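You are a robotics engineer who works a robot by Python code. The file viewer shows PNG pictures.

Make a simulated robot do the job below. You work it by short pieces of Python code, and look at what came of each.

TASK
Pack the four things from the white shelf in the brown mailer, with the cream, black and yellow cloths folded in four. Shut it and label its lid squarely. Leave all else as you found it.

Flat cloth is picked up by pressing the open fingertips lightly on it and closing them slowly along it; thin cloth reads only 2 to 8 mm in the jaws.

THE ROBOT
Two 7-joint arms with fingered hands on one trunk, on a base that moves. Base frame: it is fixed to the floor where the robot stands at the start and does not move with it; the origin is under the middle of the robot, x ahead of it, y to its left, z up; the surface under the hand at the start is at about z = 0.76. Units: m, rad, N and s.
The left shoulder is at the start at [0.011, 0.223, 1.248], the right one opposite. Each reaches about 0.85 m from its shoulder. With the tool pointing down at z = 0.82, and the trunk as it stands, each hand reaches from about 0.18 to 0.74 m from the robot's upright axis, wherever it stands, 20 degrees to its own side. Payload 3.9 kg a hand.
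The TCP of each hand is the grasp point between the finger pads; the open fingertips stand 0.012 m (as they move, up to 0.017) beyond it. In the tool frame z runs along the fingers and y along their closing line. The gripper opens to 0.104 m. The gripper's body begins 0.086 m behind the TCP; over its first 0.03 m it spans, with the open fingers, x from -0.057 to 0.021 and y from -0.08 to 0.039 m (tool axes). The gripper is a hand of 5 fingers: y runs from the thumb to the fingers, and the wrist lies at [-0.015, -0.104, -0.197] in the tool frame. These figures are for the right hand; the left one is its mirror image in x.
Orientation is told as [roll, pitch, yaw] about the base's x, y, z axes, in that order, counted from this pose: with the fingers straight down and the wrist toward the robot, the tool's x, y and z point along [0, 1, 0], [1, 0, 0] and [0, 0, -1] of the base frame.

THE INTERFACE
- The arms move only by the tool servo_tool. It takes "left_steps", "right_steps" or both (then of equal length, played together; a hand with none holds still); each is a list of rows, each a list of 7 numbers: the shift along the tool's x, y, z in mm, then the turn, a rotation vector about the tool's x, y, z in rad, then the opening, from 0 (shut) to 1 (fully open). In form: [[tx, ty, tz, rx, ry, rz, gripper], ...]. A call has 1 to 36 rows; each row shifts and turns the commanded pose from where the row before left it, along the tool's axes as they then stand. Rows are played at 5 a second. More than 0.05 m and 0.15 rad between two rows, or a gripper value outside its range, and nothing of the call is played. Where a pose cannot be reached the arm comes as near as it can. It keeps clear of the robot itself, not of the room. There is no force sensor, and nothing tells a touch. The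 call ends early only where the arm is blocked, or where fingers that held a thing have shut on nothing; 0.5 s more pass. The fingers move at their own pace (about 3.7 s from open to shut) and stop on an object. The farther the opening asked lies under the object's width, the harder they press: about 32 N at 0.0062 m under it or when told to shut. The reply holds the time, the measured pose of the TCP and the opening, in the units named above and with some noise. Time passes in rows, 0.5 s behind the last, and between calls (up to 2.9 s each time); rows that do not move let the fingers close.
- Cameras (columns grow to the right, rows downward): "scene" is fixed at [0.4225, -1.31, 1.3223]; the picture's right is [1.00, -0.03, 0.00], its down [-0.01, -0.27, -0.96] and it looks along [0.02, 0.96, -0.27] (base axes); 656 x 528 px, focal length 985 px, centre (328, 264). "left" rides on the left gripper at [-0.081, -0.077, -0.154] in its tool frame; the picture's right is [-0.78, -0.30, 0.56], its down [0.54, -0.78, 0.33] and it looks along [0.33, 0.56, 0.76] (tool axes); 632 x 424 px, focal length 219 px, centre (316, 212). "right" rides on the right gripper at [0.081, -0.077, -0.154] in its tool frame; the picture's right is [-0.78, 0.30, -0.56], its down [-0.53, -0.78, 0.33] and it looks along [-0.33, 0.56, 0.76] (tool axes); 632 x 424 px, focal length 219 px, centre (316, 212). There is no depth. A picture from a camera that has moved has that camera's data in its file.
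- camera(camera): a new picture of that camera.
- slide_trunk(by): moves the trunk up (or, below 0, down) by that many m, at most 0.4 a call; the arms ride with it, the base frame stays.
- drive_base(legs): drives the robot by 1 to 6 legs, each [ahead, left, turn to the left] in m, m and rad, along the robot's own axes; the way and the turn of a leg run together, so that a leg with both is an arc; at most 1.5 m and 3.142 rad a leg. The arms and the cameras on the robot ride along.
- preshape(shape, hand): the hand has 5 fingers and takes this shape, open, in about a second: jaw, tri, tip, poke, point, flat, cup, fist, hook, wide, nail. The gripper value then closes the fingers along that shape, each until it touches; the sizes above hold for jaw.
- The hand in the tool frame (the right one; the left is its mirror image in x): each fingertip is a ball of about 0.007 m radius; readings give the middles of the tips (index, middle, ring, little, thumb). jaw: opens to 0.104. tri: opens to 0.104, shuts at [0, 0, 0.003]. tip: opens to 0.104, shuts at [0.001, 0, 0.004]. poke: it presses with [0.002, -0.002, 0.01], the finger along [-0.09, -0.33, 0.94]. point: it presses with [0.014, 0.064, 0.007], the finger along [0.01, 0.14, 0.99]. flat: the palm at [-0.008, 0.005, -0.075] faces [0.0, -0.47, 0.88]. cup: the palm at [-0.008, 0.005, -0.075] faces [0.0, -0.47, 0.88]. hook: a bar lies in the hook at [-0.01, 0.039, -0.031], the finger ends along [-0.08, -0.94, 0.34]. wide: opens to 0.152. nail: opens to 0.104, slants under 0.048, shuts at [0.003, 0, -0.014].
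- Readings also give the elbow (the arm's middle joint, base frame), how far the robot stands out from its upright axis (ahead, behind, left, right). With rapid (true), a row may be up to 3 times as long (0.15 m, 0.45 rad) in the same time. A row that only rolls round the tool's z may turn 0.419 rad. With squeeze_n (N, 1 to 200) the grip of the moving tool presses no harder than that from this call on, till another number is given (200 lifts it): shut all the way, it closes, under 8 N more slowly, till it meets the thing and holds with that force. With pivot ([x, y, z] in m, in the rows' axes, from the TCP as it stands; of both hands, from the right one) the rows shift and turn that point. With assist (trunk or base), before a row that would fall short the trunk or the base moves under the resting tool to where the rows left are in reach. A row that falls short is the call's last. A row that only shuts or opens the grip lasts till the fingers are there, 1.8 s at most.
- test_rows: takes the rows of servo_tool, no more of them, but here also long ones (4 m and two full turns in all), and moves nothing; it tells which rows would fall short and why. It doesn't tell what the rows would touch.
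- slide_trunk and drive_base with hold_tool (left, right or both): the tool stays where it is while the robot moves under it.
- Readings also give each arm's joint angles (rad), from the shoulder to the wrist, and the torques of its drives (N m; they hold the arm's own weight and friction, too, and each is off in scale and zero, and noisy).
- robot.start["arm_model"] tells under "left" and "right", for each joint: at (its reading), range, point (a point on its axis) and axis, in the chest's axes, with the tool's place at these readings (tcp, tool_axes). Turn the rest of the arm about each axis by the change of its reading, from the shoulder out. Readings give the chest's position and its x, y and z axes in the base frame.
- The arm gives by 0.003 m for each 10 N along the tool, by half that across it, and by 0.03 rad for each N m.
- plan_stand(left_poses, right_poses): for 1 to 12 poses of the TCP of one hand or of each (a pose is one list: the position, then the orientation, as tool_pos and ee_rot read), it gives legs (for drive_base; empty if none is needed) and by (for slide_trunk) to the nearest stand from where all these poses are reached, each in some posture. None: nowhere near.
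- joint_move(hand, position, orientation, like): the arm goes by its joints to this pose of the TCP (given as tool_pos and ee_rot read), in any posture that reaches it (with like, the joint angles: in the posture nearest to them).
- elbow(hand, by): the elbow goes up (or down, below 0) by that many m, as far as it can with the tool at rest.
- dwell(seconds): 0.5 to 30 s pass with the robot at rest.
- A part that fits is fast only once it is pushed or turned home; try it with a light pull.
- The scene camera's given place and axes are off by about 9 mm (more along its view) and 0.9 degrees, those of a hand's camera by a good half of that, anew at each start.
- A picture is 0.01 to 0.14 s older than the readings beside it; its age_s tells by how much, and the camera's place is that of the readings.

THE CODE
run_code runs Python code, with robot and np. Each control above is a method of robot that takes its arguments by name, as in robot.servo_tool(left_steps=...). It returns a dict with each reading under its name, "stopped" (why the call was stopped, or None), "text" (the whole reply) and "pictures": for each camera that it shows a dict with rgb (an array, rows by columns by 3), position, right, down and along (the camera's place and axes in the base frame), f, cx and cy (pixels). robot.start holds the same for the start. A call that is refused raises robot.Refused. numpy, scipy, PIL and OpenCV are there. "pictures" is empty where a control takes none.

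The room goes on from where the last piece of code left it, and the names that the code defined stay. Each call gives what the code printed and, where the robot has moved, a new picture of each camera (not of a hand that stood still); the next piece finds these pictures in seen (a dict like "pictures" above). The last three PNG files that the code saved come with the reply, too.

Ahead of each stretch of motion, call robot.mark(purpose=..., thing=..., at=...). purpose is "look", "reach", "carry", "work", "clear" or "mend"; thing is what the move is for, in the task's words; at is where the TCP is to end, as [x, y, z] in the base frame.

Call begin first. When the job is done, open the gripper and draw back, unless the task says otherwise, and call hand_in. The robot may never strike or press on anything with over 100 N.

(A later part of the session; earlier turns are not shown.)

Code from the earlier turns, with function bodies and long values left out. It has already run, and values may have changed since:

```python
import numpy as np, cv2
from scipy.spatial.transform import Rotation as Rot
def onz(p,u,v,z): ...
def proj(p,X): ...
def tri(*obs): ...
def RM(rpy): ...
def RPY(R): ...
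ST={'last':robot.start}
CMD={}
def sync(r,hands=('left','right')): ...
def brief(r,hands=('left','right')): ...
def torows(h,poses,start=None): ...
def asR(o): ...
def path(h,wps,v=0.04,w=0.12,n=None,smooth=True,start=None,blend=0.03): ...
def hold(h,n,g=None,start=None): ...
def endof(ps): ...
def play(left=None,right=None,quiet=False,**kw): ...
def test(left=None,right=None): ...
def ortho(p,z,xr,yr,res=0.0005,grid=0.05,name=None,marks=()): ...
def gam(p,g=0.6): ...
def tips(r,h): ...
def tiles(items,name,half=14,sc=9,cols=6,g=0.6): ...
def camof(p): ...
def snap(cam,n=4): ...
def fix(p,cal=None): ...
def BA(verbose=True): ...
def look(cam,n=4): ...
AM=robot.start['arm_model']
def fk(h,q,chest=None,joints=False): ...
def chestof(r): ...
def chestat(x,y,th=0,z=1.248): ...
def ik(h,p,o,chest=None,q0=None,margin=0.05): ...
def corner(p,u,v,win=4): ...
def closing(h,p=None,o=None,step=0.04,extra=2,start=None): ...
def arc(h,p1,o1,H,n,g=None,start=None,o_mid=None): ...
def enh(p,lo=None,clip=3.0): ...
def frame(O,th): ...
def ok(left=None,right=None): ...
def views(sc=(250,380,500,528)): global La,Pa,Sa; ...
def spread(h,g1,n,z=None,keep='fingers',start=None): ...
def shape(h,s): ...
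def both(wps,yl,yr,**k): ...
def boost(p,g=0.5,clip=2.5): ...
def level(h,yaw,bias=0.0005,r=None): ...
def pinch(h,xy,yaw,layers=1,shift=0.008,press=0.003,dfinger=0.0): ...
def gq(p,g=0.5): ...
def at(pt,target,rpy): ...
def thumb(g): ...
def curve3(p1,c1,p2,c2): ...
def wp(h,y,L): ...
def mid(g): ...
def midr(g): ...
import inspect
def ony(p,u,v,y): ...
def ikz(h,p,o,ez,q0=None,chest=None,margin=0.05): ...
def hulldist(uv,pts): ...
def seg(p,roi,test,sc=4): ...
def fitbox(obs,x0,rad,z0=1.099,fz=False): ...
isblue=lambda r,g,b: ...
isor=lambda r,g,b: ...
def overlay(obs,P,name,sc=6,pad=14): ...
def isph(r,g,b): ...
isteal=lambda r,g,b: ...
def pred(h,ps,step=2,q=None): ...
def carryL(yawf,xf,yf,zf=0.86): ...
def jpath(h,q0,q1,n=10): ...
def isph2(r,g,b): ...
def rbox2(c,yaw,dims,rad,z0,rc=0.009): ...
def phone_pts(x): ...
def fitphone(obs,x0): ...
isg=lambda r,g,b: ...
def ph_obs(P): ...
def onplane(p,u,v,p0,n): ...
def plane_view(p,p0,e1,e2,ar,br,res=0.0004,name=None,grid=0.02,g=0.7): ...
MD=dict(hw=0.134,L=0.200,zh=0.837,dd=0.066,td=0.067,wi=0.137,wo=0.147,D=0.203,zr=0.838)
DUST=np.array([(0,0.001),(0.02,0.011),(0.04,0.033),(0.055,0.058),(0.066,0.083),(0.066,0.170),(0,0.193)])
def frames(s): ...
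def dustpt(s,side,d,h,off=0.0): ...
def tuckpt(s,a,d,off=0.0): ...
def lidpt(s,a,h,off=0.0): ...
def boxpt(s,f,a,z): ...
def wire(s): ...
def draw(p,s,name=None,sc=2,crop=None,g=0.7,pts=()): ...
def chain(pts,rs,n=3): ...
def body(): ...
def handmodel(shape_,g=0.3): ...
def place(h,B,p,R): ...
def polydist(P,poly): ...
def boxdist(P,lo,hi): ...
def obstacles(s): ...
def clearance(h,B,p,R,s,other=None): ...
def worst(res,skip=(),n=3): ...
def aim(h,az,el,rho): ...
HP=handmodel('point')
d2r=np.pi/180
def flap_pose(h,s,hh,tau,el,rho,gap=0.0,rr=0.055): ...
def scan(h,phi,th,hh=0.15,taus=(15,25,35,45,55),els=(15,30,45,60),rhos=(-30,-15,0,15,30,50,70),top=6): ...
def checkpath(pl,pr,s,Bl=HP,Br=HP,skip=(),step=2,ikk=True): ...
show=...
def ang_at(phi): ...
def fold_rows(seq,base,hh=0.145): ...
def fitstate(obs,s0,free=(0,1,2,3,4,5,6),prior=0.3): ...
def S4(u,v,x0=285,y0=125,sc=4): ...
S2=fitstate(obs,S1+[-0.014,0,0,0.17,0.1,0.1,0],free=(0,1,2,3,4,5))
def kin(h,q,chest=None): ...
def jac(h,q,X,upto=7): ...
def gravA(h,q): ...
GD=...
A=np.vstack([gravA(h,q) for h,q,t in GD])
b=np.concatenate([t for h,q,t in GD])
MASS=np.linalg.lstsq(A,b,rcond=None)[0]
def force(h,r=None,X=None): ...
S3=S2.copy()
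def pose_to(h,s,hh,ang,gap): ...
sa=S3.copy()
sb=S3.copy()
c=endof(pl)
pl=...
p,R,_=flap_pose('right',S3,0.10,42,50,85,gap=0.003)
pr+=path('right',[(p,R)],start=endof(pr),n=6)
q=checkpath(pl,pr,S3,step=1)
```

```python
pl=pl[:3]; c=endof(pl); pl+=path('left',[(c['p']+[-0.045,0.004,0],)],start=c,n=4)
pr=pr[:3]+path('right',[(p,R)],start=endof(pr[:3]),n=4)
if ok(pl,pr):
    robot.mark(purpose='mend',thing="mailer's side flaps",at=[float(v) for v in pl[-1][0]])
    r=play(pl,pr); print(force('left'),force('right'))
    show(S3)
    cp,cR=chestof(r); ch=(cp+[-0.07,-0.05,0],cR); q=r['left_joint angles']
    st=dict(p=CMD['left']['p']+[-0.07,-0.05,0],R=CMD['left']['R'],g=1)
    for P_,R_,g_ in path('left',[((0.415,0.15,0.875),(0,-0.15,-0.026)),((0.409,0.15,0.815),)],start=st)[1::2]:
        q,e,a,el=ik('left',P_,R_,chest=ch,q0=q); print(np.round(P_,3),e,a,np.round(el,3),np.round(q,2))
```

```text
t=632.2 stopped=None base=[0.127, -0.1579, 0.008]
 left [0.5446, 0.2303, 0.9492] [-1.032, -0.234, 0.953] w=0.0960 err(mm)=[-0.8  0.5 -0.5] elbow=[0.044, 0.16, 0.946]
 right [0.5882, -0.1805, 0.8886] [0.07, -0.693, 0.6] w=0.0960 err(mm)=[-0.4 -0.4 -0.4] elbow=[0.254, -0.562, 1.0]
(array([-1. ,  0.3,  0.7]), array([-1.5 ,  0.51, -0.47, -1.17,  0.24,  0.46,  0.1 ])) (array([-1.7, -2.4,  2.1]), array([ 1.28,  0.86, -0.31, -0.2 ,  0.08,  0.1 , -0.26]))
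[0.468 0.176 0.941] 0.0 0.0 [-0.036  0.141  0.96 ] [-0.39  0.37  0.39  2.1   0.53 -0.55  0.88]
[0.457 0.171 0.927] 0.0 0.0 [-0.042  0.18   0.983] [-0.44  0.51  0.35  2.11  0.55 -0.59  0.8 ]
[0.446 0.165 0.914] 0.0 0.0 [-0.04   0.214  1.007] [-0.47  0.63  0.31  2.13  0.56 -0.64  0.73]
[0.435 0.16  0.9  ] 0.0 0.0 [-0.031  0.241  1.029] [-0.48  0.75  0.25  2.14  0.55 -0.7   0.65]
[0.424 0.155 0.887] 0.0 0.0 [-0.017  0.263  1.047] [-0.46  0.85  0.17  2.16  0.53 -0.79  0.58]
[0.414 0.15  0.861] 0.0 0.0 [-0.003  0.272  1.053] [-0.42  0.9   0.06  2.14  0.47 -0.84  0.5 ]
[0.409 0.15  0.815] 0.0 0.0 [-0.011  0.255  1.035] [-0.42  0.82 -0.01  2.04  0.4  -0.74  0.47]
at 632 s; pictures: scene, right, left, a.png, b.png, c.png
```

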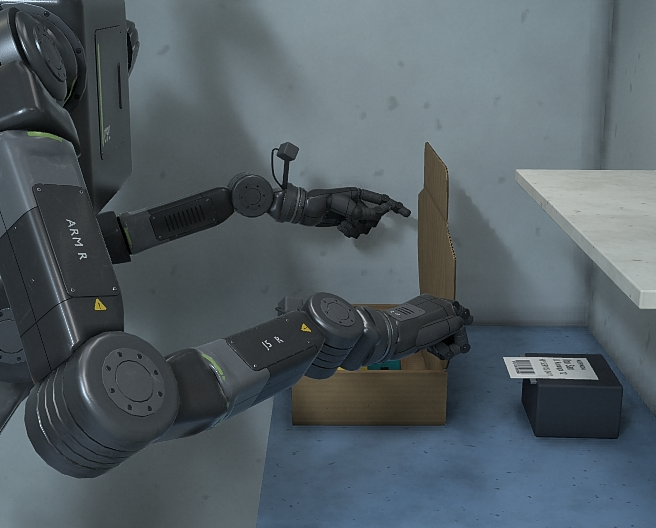

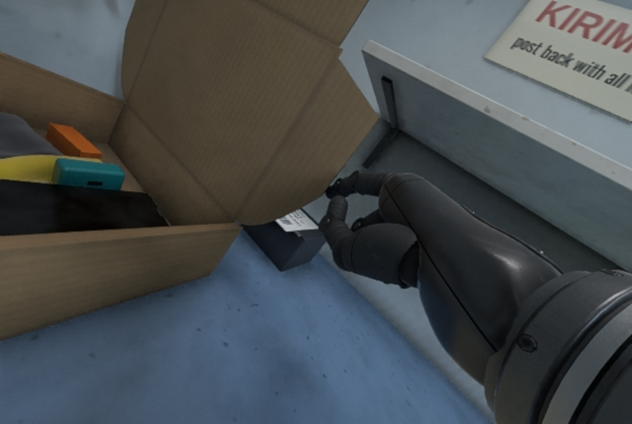

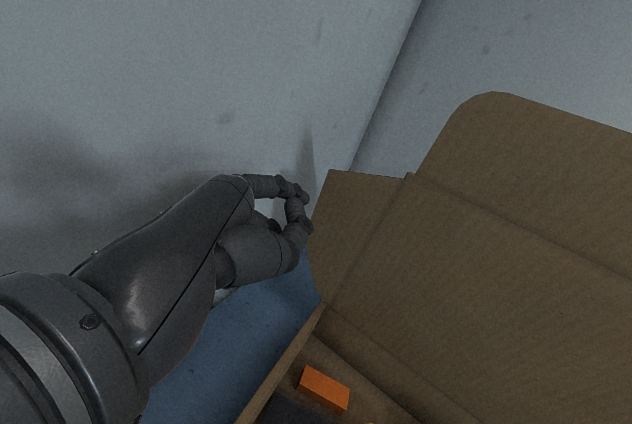

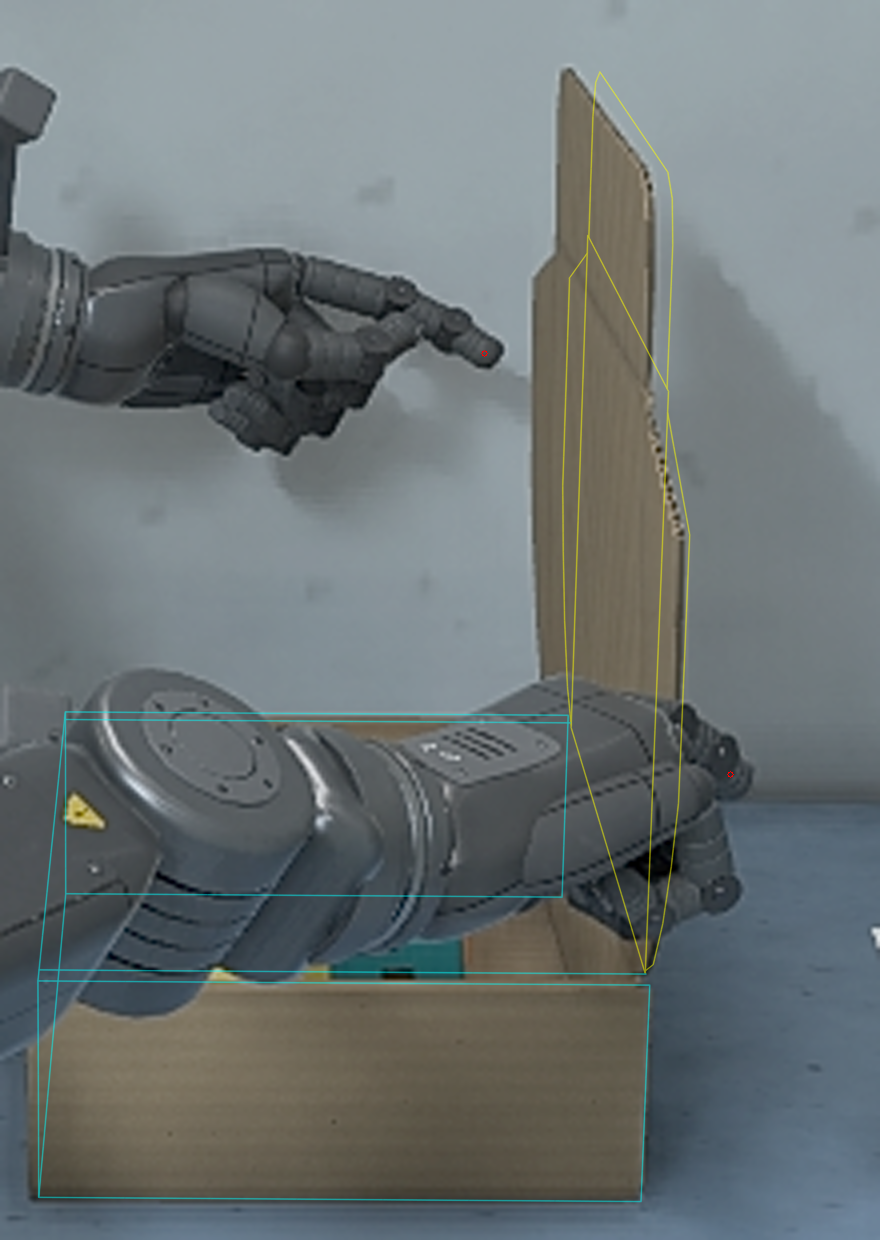

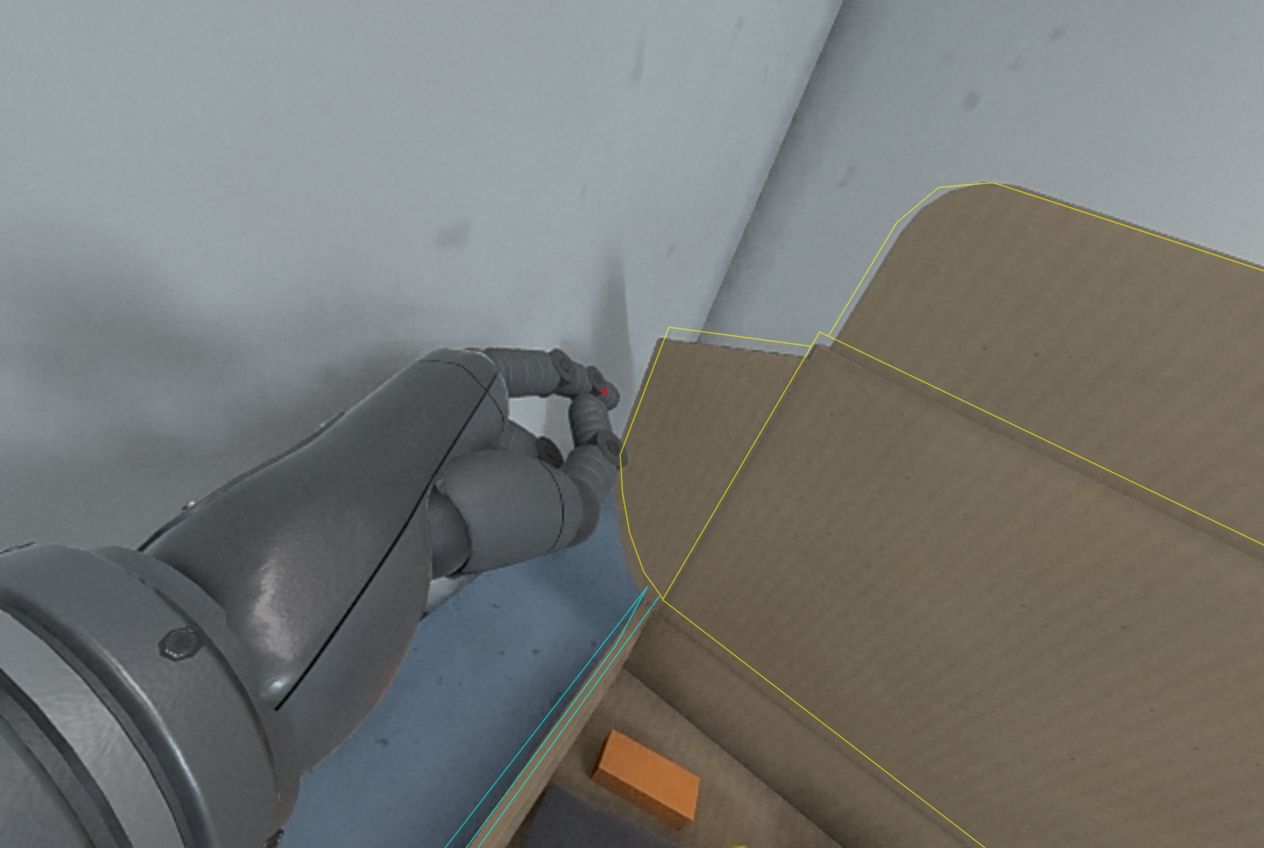

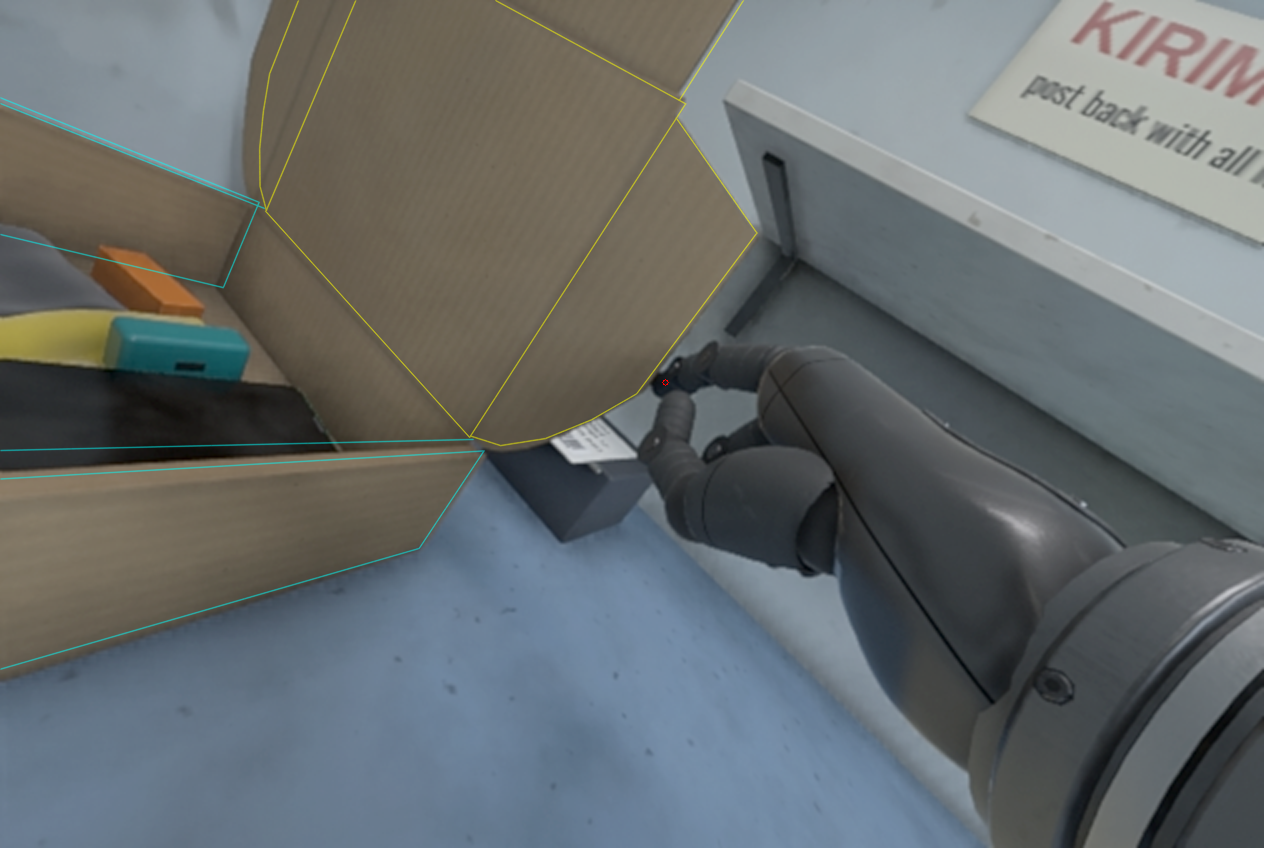

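```python
robot.mark(purpose='reach',thing="mailer's front wall",at=[0.403,0.12,0.815])
r=robot.drive_base(legs=[[-0.07,-0.05,0.0]],hold_tool='right'); ST['last']=r; pRcmd=dict(CMD['right']); sync(r); brief(r); print(r['stands out'],r['chest position'],pRcmd['p'])
shape('left','jaw')
Pa=look('right');La=look('left');Sa=look('scene')
S3=np.array([0.605,0.0595,0.0,0.015,0,0,0]); show(S3)
```

```text
t=634.8 stopped=None base=[0.0585, -0.2072, 0.013]
 left [0.4771, 0.1805, 0.9484] [-1.03, -0.234, 0.953] w=0.0960 err(mm)=[0. 0. 0.] elbow=[-0.025, 0.11, 0.946]
 right [0.59, -0.1795, 0.8888] [0.07, -0.691, 0.599] w=0.0960 err(mm)=[0. 0. 0.] elbow=[0.2471, -0.555, 1.001]
[0.58, 0.33, 0.47, 0.42] [0.0279, -0.2071, 1.2467] [ 0.5886 -0.1801  0.889 ]
left jaw None 0.0951 [[-0.0064, 0.0589, 0.0031], [0.0109, 0.0552, 0.0039], [0.0259, 0.0505, 0.002], [0.0436, 0.0468, -0.0152], [-0.0009, -0.0555, 0.0029]]
at 636 s; pictures: scene, left, a.png, b.png, c.png
```

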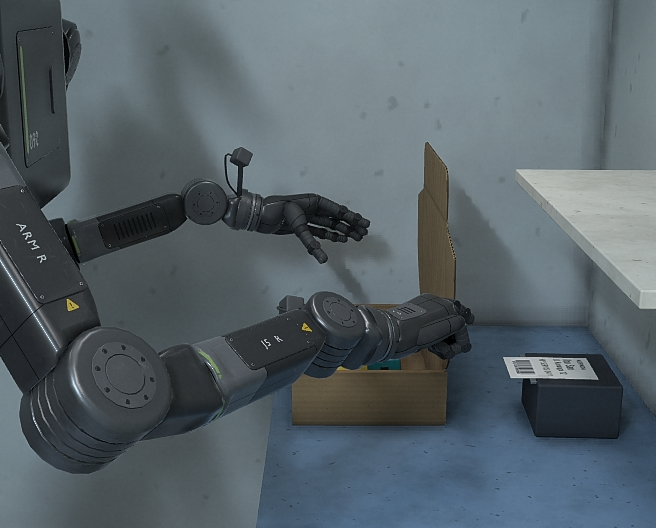

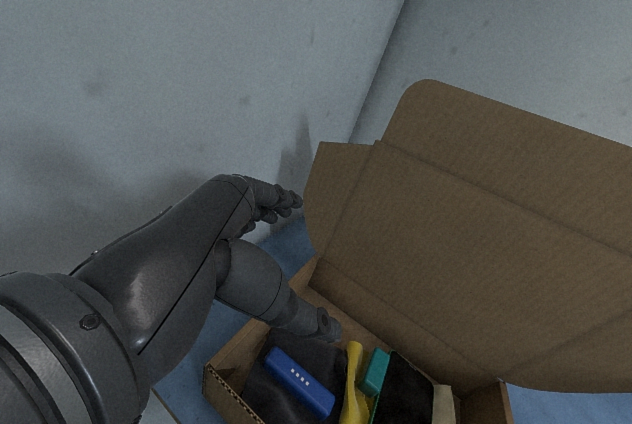

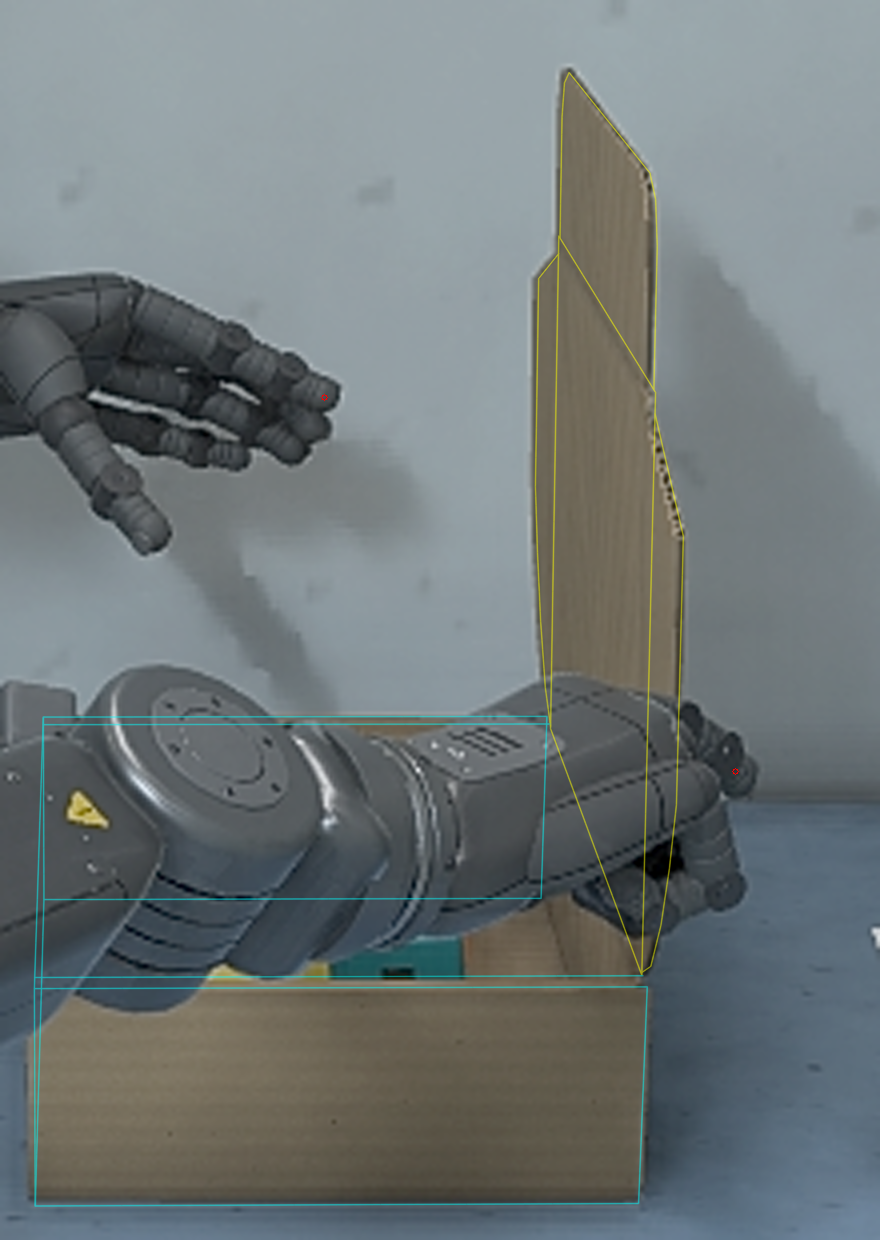

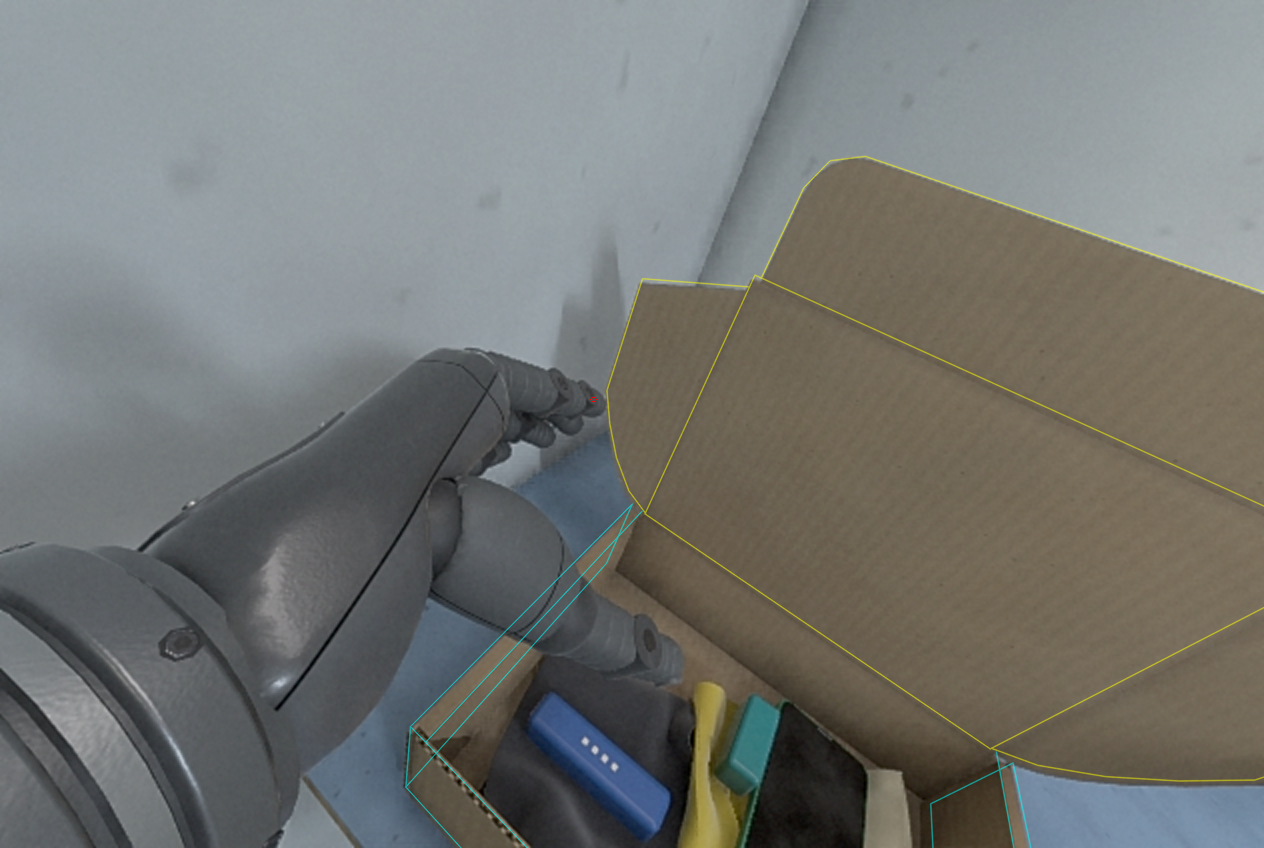

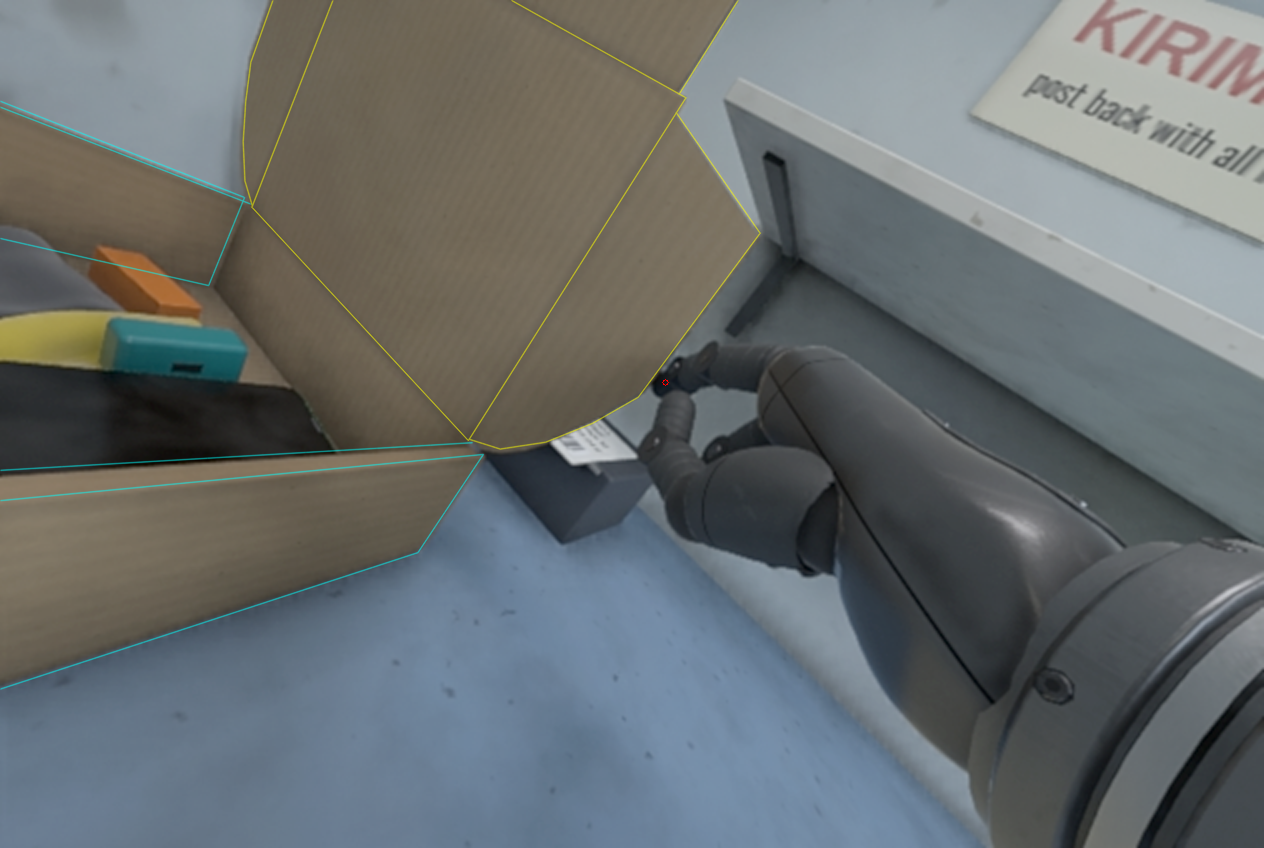

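```python
import inspect
print(MD, S3)
show(S3)
```

```text
{'hw': 0.134, 'L': 0.2, 'zh': 0.837, 'dd': 0.066, 'td': 0.067, 'wi': 0.137, 'wo': 0.147, 'D': 0.203, 'zr': 0.838} [0.605  0.0595 0.     0.015  0.     0.     0.    ]
at 636 s; pictures: a.png, b.png, c.png
```

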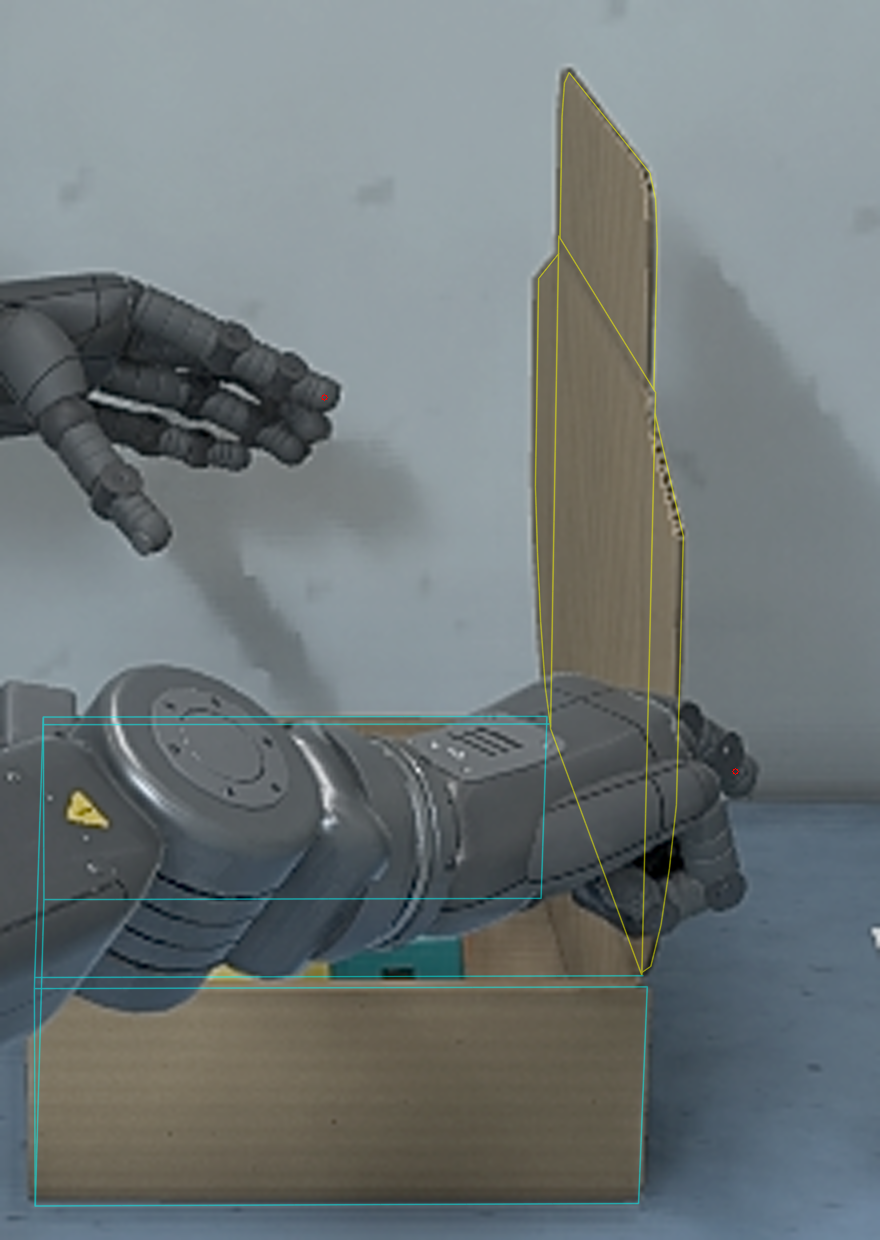

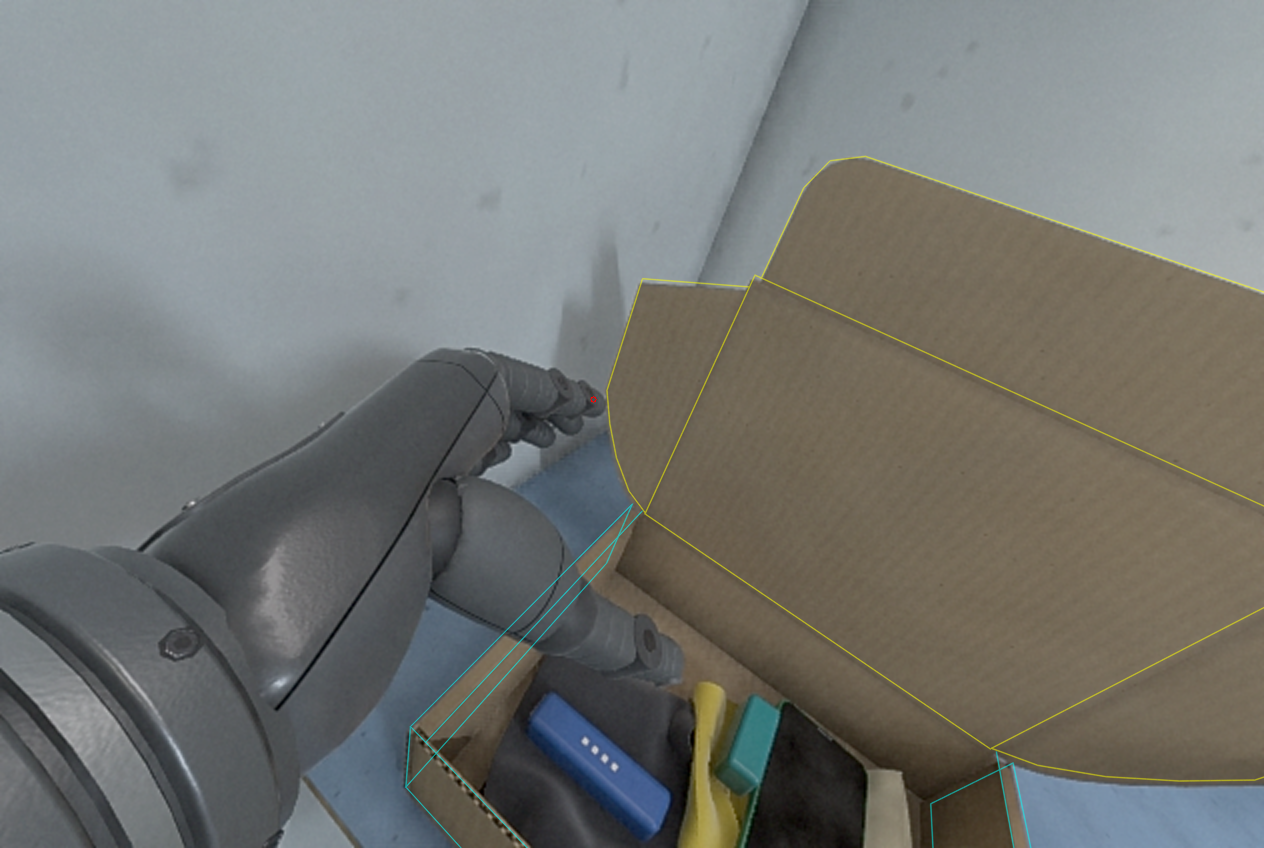

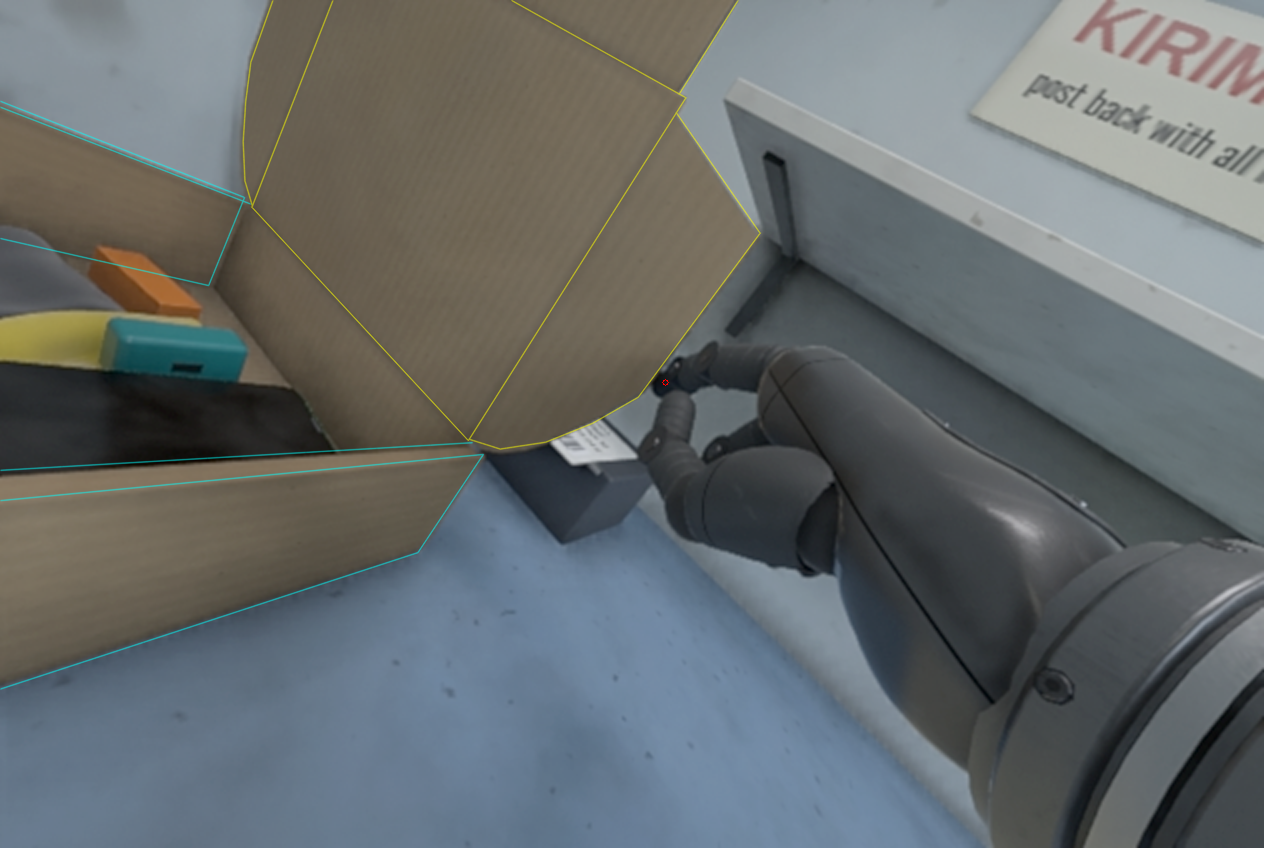

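```python
print(DUST)
HJ3=handmodel('jaw',0.3)
for o in [(0.3,-0.3,0.0),(0.15,-0.3,0.0),(0.3,-0.2,0.0),(0.4,-0.3,0.0),(0.0,-0.3,0.0)]:
    for y in (0.115,0.10):
        A=np.array([0.4035,y,0.815]); R=RM(o)
        pl=path('left',[(A+[0.012,0.0,0.075],R,0.36),(A,R,0.3)],v=0.04,w=0.14)
        q=ST['last']['left_joint angles']
        els=[]
        for p,Q,g in pl:
            q,e,a,el=ik('left',p,Q,q0=q); els.append(el)
        c=clearance('left',HJ3,A,R,S3)
        print(o,y,len(pl),'el',np.round(els[-1],3),'maxy',np.round(max(e_[1] for e_ in els),3),e,a,np.round(q,2),worst(c,n=3))
print(np.round(np.array(AM['left']['range']),2).tolist())
```

```text
[[0.    0.001]
 [0.02  0.011]
 [0.04  0.033]
 [0.055 0.058]
 [0.066 0.083]
 [0.066 0.17 ]
 [0.    0.193]]
(0.3, -0.3, 0.0) 0.115 14 el [-0.046  0.148  0.969] maxy 0.173 0.0 0.0 [-0.44  0.43 -0.08  2.15 -0.3  -0.84  0.46] tip-front 12 thumbtip-front 12 fingers-front 17
(0.3, -0.3, 0.0) 0.1 14 el [-0.045  0.138  0.964] maxy 0.161 0.0 0.0 [-0.43  0.39 -0.11  2.15 -0.34 -0.86  0.46] tip-front 12 thumbtip-front 12 fingers-front 17
(0.15, -0.3, 0.0) 0.115 13 el [-0.048  0.174  0.983] maxy 0.202 0.0 0.0 [-0.47  0.51 -0.02  2.14 -0.07 -0.75  0.47] tip-front 11 thumbtip-front 12 fingers-front 17
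(0.15, -0.3, 0.0) 0.1 13 el [-0.047  0.164  0.977] maxy 0.19 0.0 0.0 [-0.46  0.48 -0.05  2.15 -0.12 -0.78  0.47] tip-front 11 thumbtip-front 12 fingers-front 17
(0.3, -0.2, 0.0) 0.115 14 el [-0.021  0.178  0.975] maxy 0.198 0.0 0.0 [-0.37  0.53 -0.15  2.16 -0.21 -1.    0.48] thumbtip-front 13 tip-front 14 fingers-front 19
(0.3, -0.2, 0.0) 0.1 14 el [-0.018  0.168  0.969] maxy 0.186 0.0 0.0 [-0.35  0.5  -0.18  2.16 -0.25 -1.03  0.48] thumbtip-front 13 tip-front 14 fingers-front 19
(0.4, -0.3, 0.0) 0.115 14 el [-0.044  0.132  0.961] maxy 0.154 0.0 0.0 [-0.42  0.37 -0.12  2.14 -0.45 -0.89  0.46] tip-front 11 thumbtip-front 12 fingers-front 17
(0.4, -0.3, 0.0) 0.1 14 el [-0.043  0.122  0.956] maxy 0.142 0.0 0.0 [-0.41  0.34 -0.15  2.14 -0.5  -0.91  0.46] tip-front 11 thumbtip-front 12 fingers-front 17
(0.0, -0.3, 0.0) 0.115 12 el [-0.048  0.202  1.002] maxy 0.228 0.0 0.0 [-0.5   0.61  0.02  2.11  0.16 -0.64  0.47] thumbtip-front 12 tip-front 13 fingers-front 17
(0.0, -0.3, 0.0) 0.1 12 el [-0.047  0.191  0.994] maxy 0.217 0.0 0.0 [-0.48  0.57 -0.01  2.12  0.11 -0.67  0.47] thumbtip-front 12 tip-front 13 fingers-front 17
[[-1.15, 2.97], [-0.4, 2.57], [-2.57, 2.57], [0.03, 2.51], [-2.86, 2.86], [-2.01, 2.01], [-3.0, 3.0]]
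at 636 s; pictures: none, as the robot has not moved
```

```python
A=np.array([0.4035,0.115,0.815]); RA=RM((0.3,-0.3,0.0))
pl=path('left',[(A+[0.004,0.0,0.07],RA,0.34),(A,RA,0.3)],v=0.04,w=0.14,blend=0.02)
# hand model along the way, with the opening as commanded
for i,(p,R,g) in enumerate(pl):
    gg=max(g,1-0.055*i)
    c=clearance('left',handmodel('jaw',gg),p,R,S3,place('right',HP,CMD['right']['p'],CMD['right']['R']))
    print(i,np.round(p,3),round(g,2),round(gg,2),worst(c,n=3))
print(ok(left=pl))
```

```text
0 [0.474 0.178 0.946] 0.97 1.0 fingers-wall 56 tip-wall 60 palm-wall 64
1 [0.469 0.173 0.941] 0.92 0.94 fingers-wall 63 tip-wall 67 palm-wall 69
2 [0.462 0.166 0.935] 0.86 0.89 fingers-wall 72 thumbtip-front 72 palm-wall 76
3 [0.456 0.16  0.929] 0.8 0.83 thumbtip-front 64 thumb-front 78 fingers-wall 82
4 [0.449 0.154 0.923] 0.73 0.78 thumbtip-front 57 thumb-front 73 tip-sideL2 85
5 [0.443 0.148 0.917] 0.67 0.72 thumbtip-front 50 thumb-front 69 tip-sideL 82
6 [0.436 0.142 0.911] 0.61 0.67 thumbtip-front 45 thumb-front 66 tip-sideL 79
7 [0.43  0.136 0.905] 0.55 0.61 thumbtip-front 41 thumb-front 63 tip-sideL 77
8 [0.423 0.13  0.899] 0.49 0.56 thumbtip-front 38 thumb-front 60 tip-sideL 76
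9 [0.417 0.124 0.893] 0.43 0.51 thumbtip-front 36 thumb-front 58 tip-front 71
10 [0.41  0.118 0.887] 0.36 0.45 thumbtip-front 34 thumb-front 56 tip-front 58
11 [0.406 0.115 0.863] 0.33 0.4 thumbtip-front 19 tip-front 34 thumb-front 39
12 [0.404 0.115 0.831] 0.31 0.34 thumbtip-front 13 tip-front 17 thumb-front 24
13 [0.404 0.115 0.815] 0.3 0.3 tip-front 12 thumbtip-front 12 fingers-front 17
True
at 636 s; pictures: scene
```

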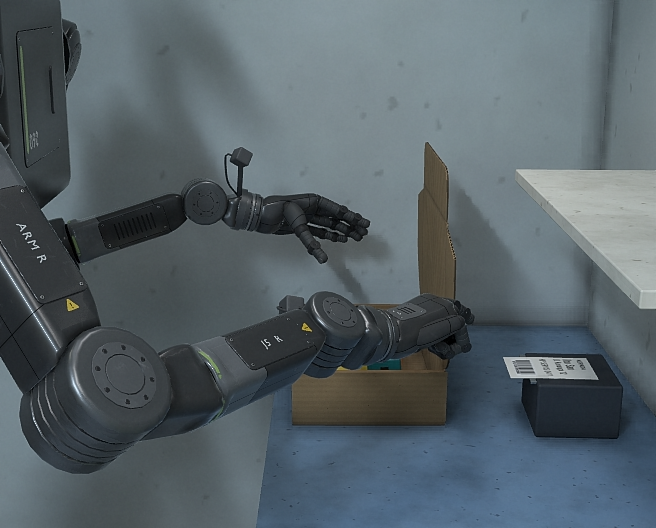

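```python
robot.mark(purpose='reach',thing="mailer's front wall",at=A.tolist())
r=play(left=pl)
print(r['left_fingertips'],r['stands out'])
show(S3)
```

```text
t=639.6 stopped=None base=[0.0585, -0.2072, 0.013]
 left [0.4025, 0.1141, 0.8151] [0.3, -0.297, -0.002] w=0.0319 err(mm)=[-1.  -0.9  0.1] elbow=[-0.047, 0.147, 0.969]
[[-0.0057, 0.0232, 0.0044], [0.0107, 0.0225, 0.0038], [0.0263, 0.0241, 0.0008], [0.0423, 0.0263, -0.0123], [-0.0001, -0.0229, 0.0031]] [0.58, 0.33, 0.42, 0.42]
at 640 s; pictures: scene, left, a.png, b.png, c.png
```

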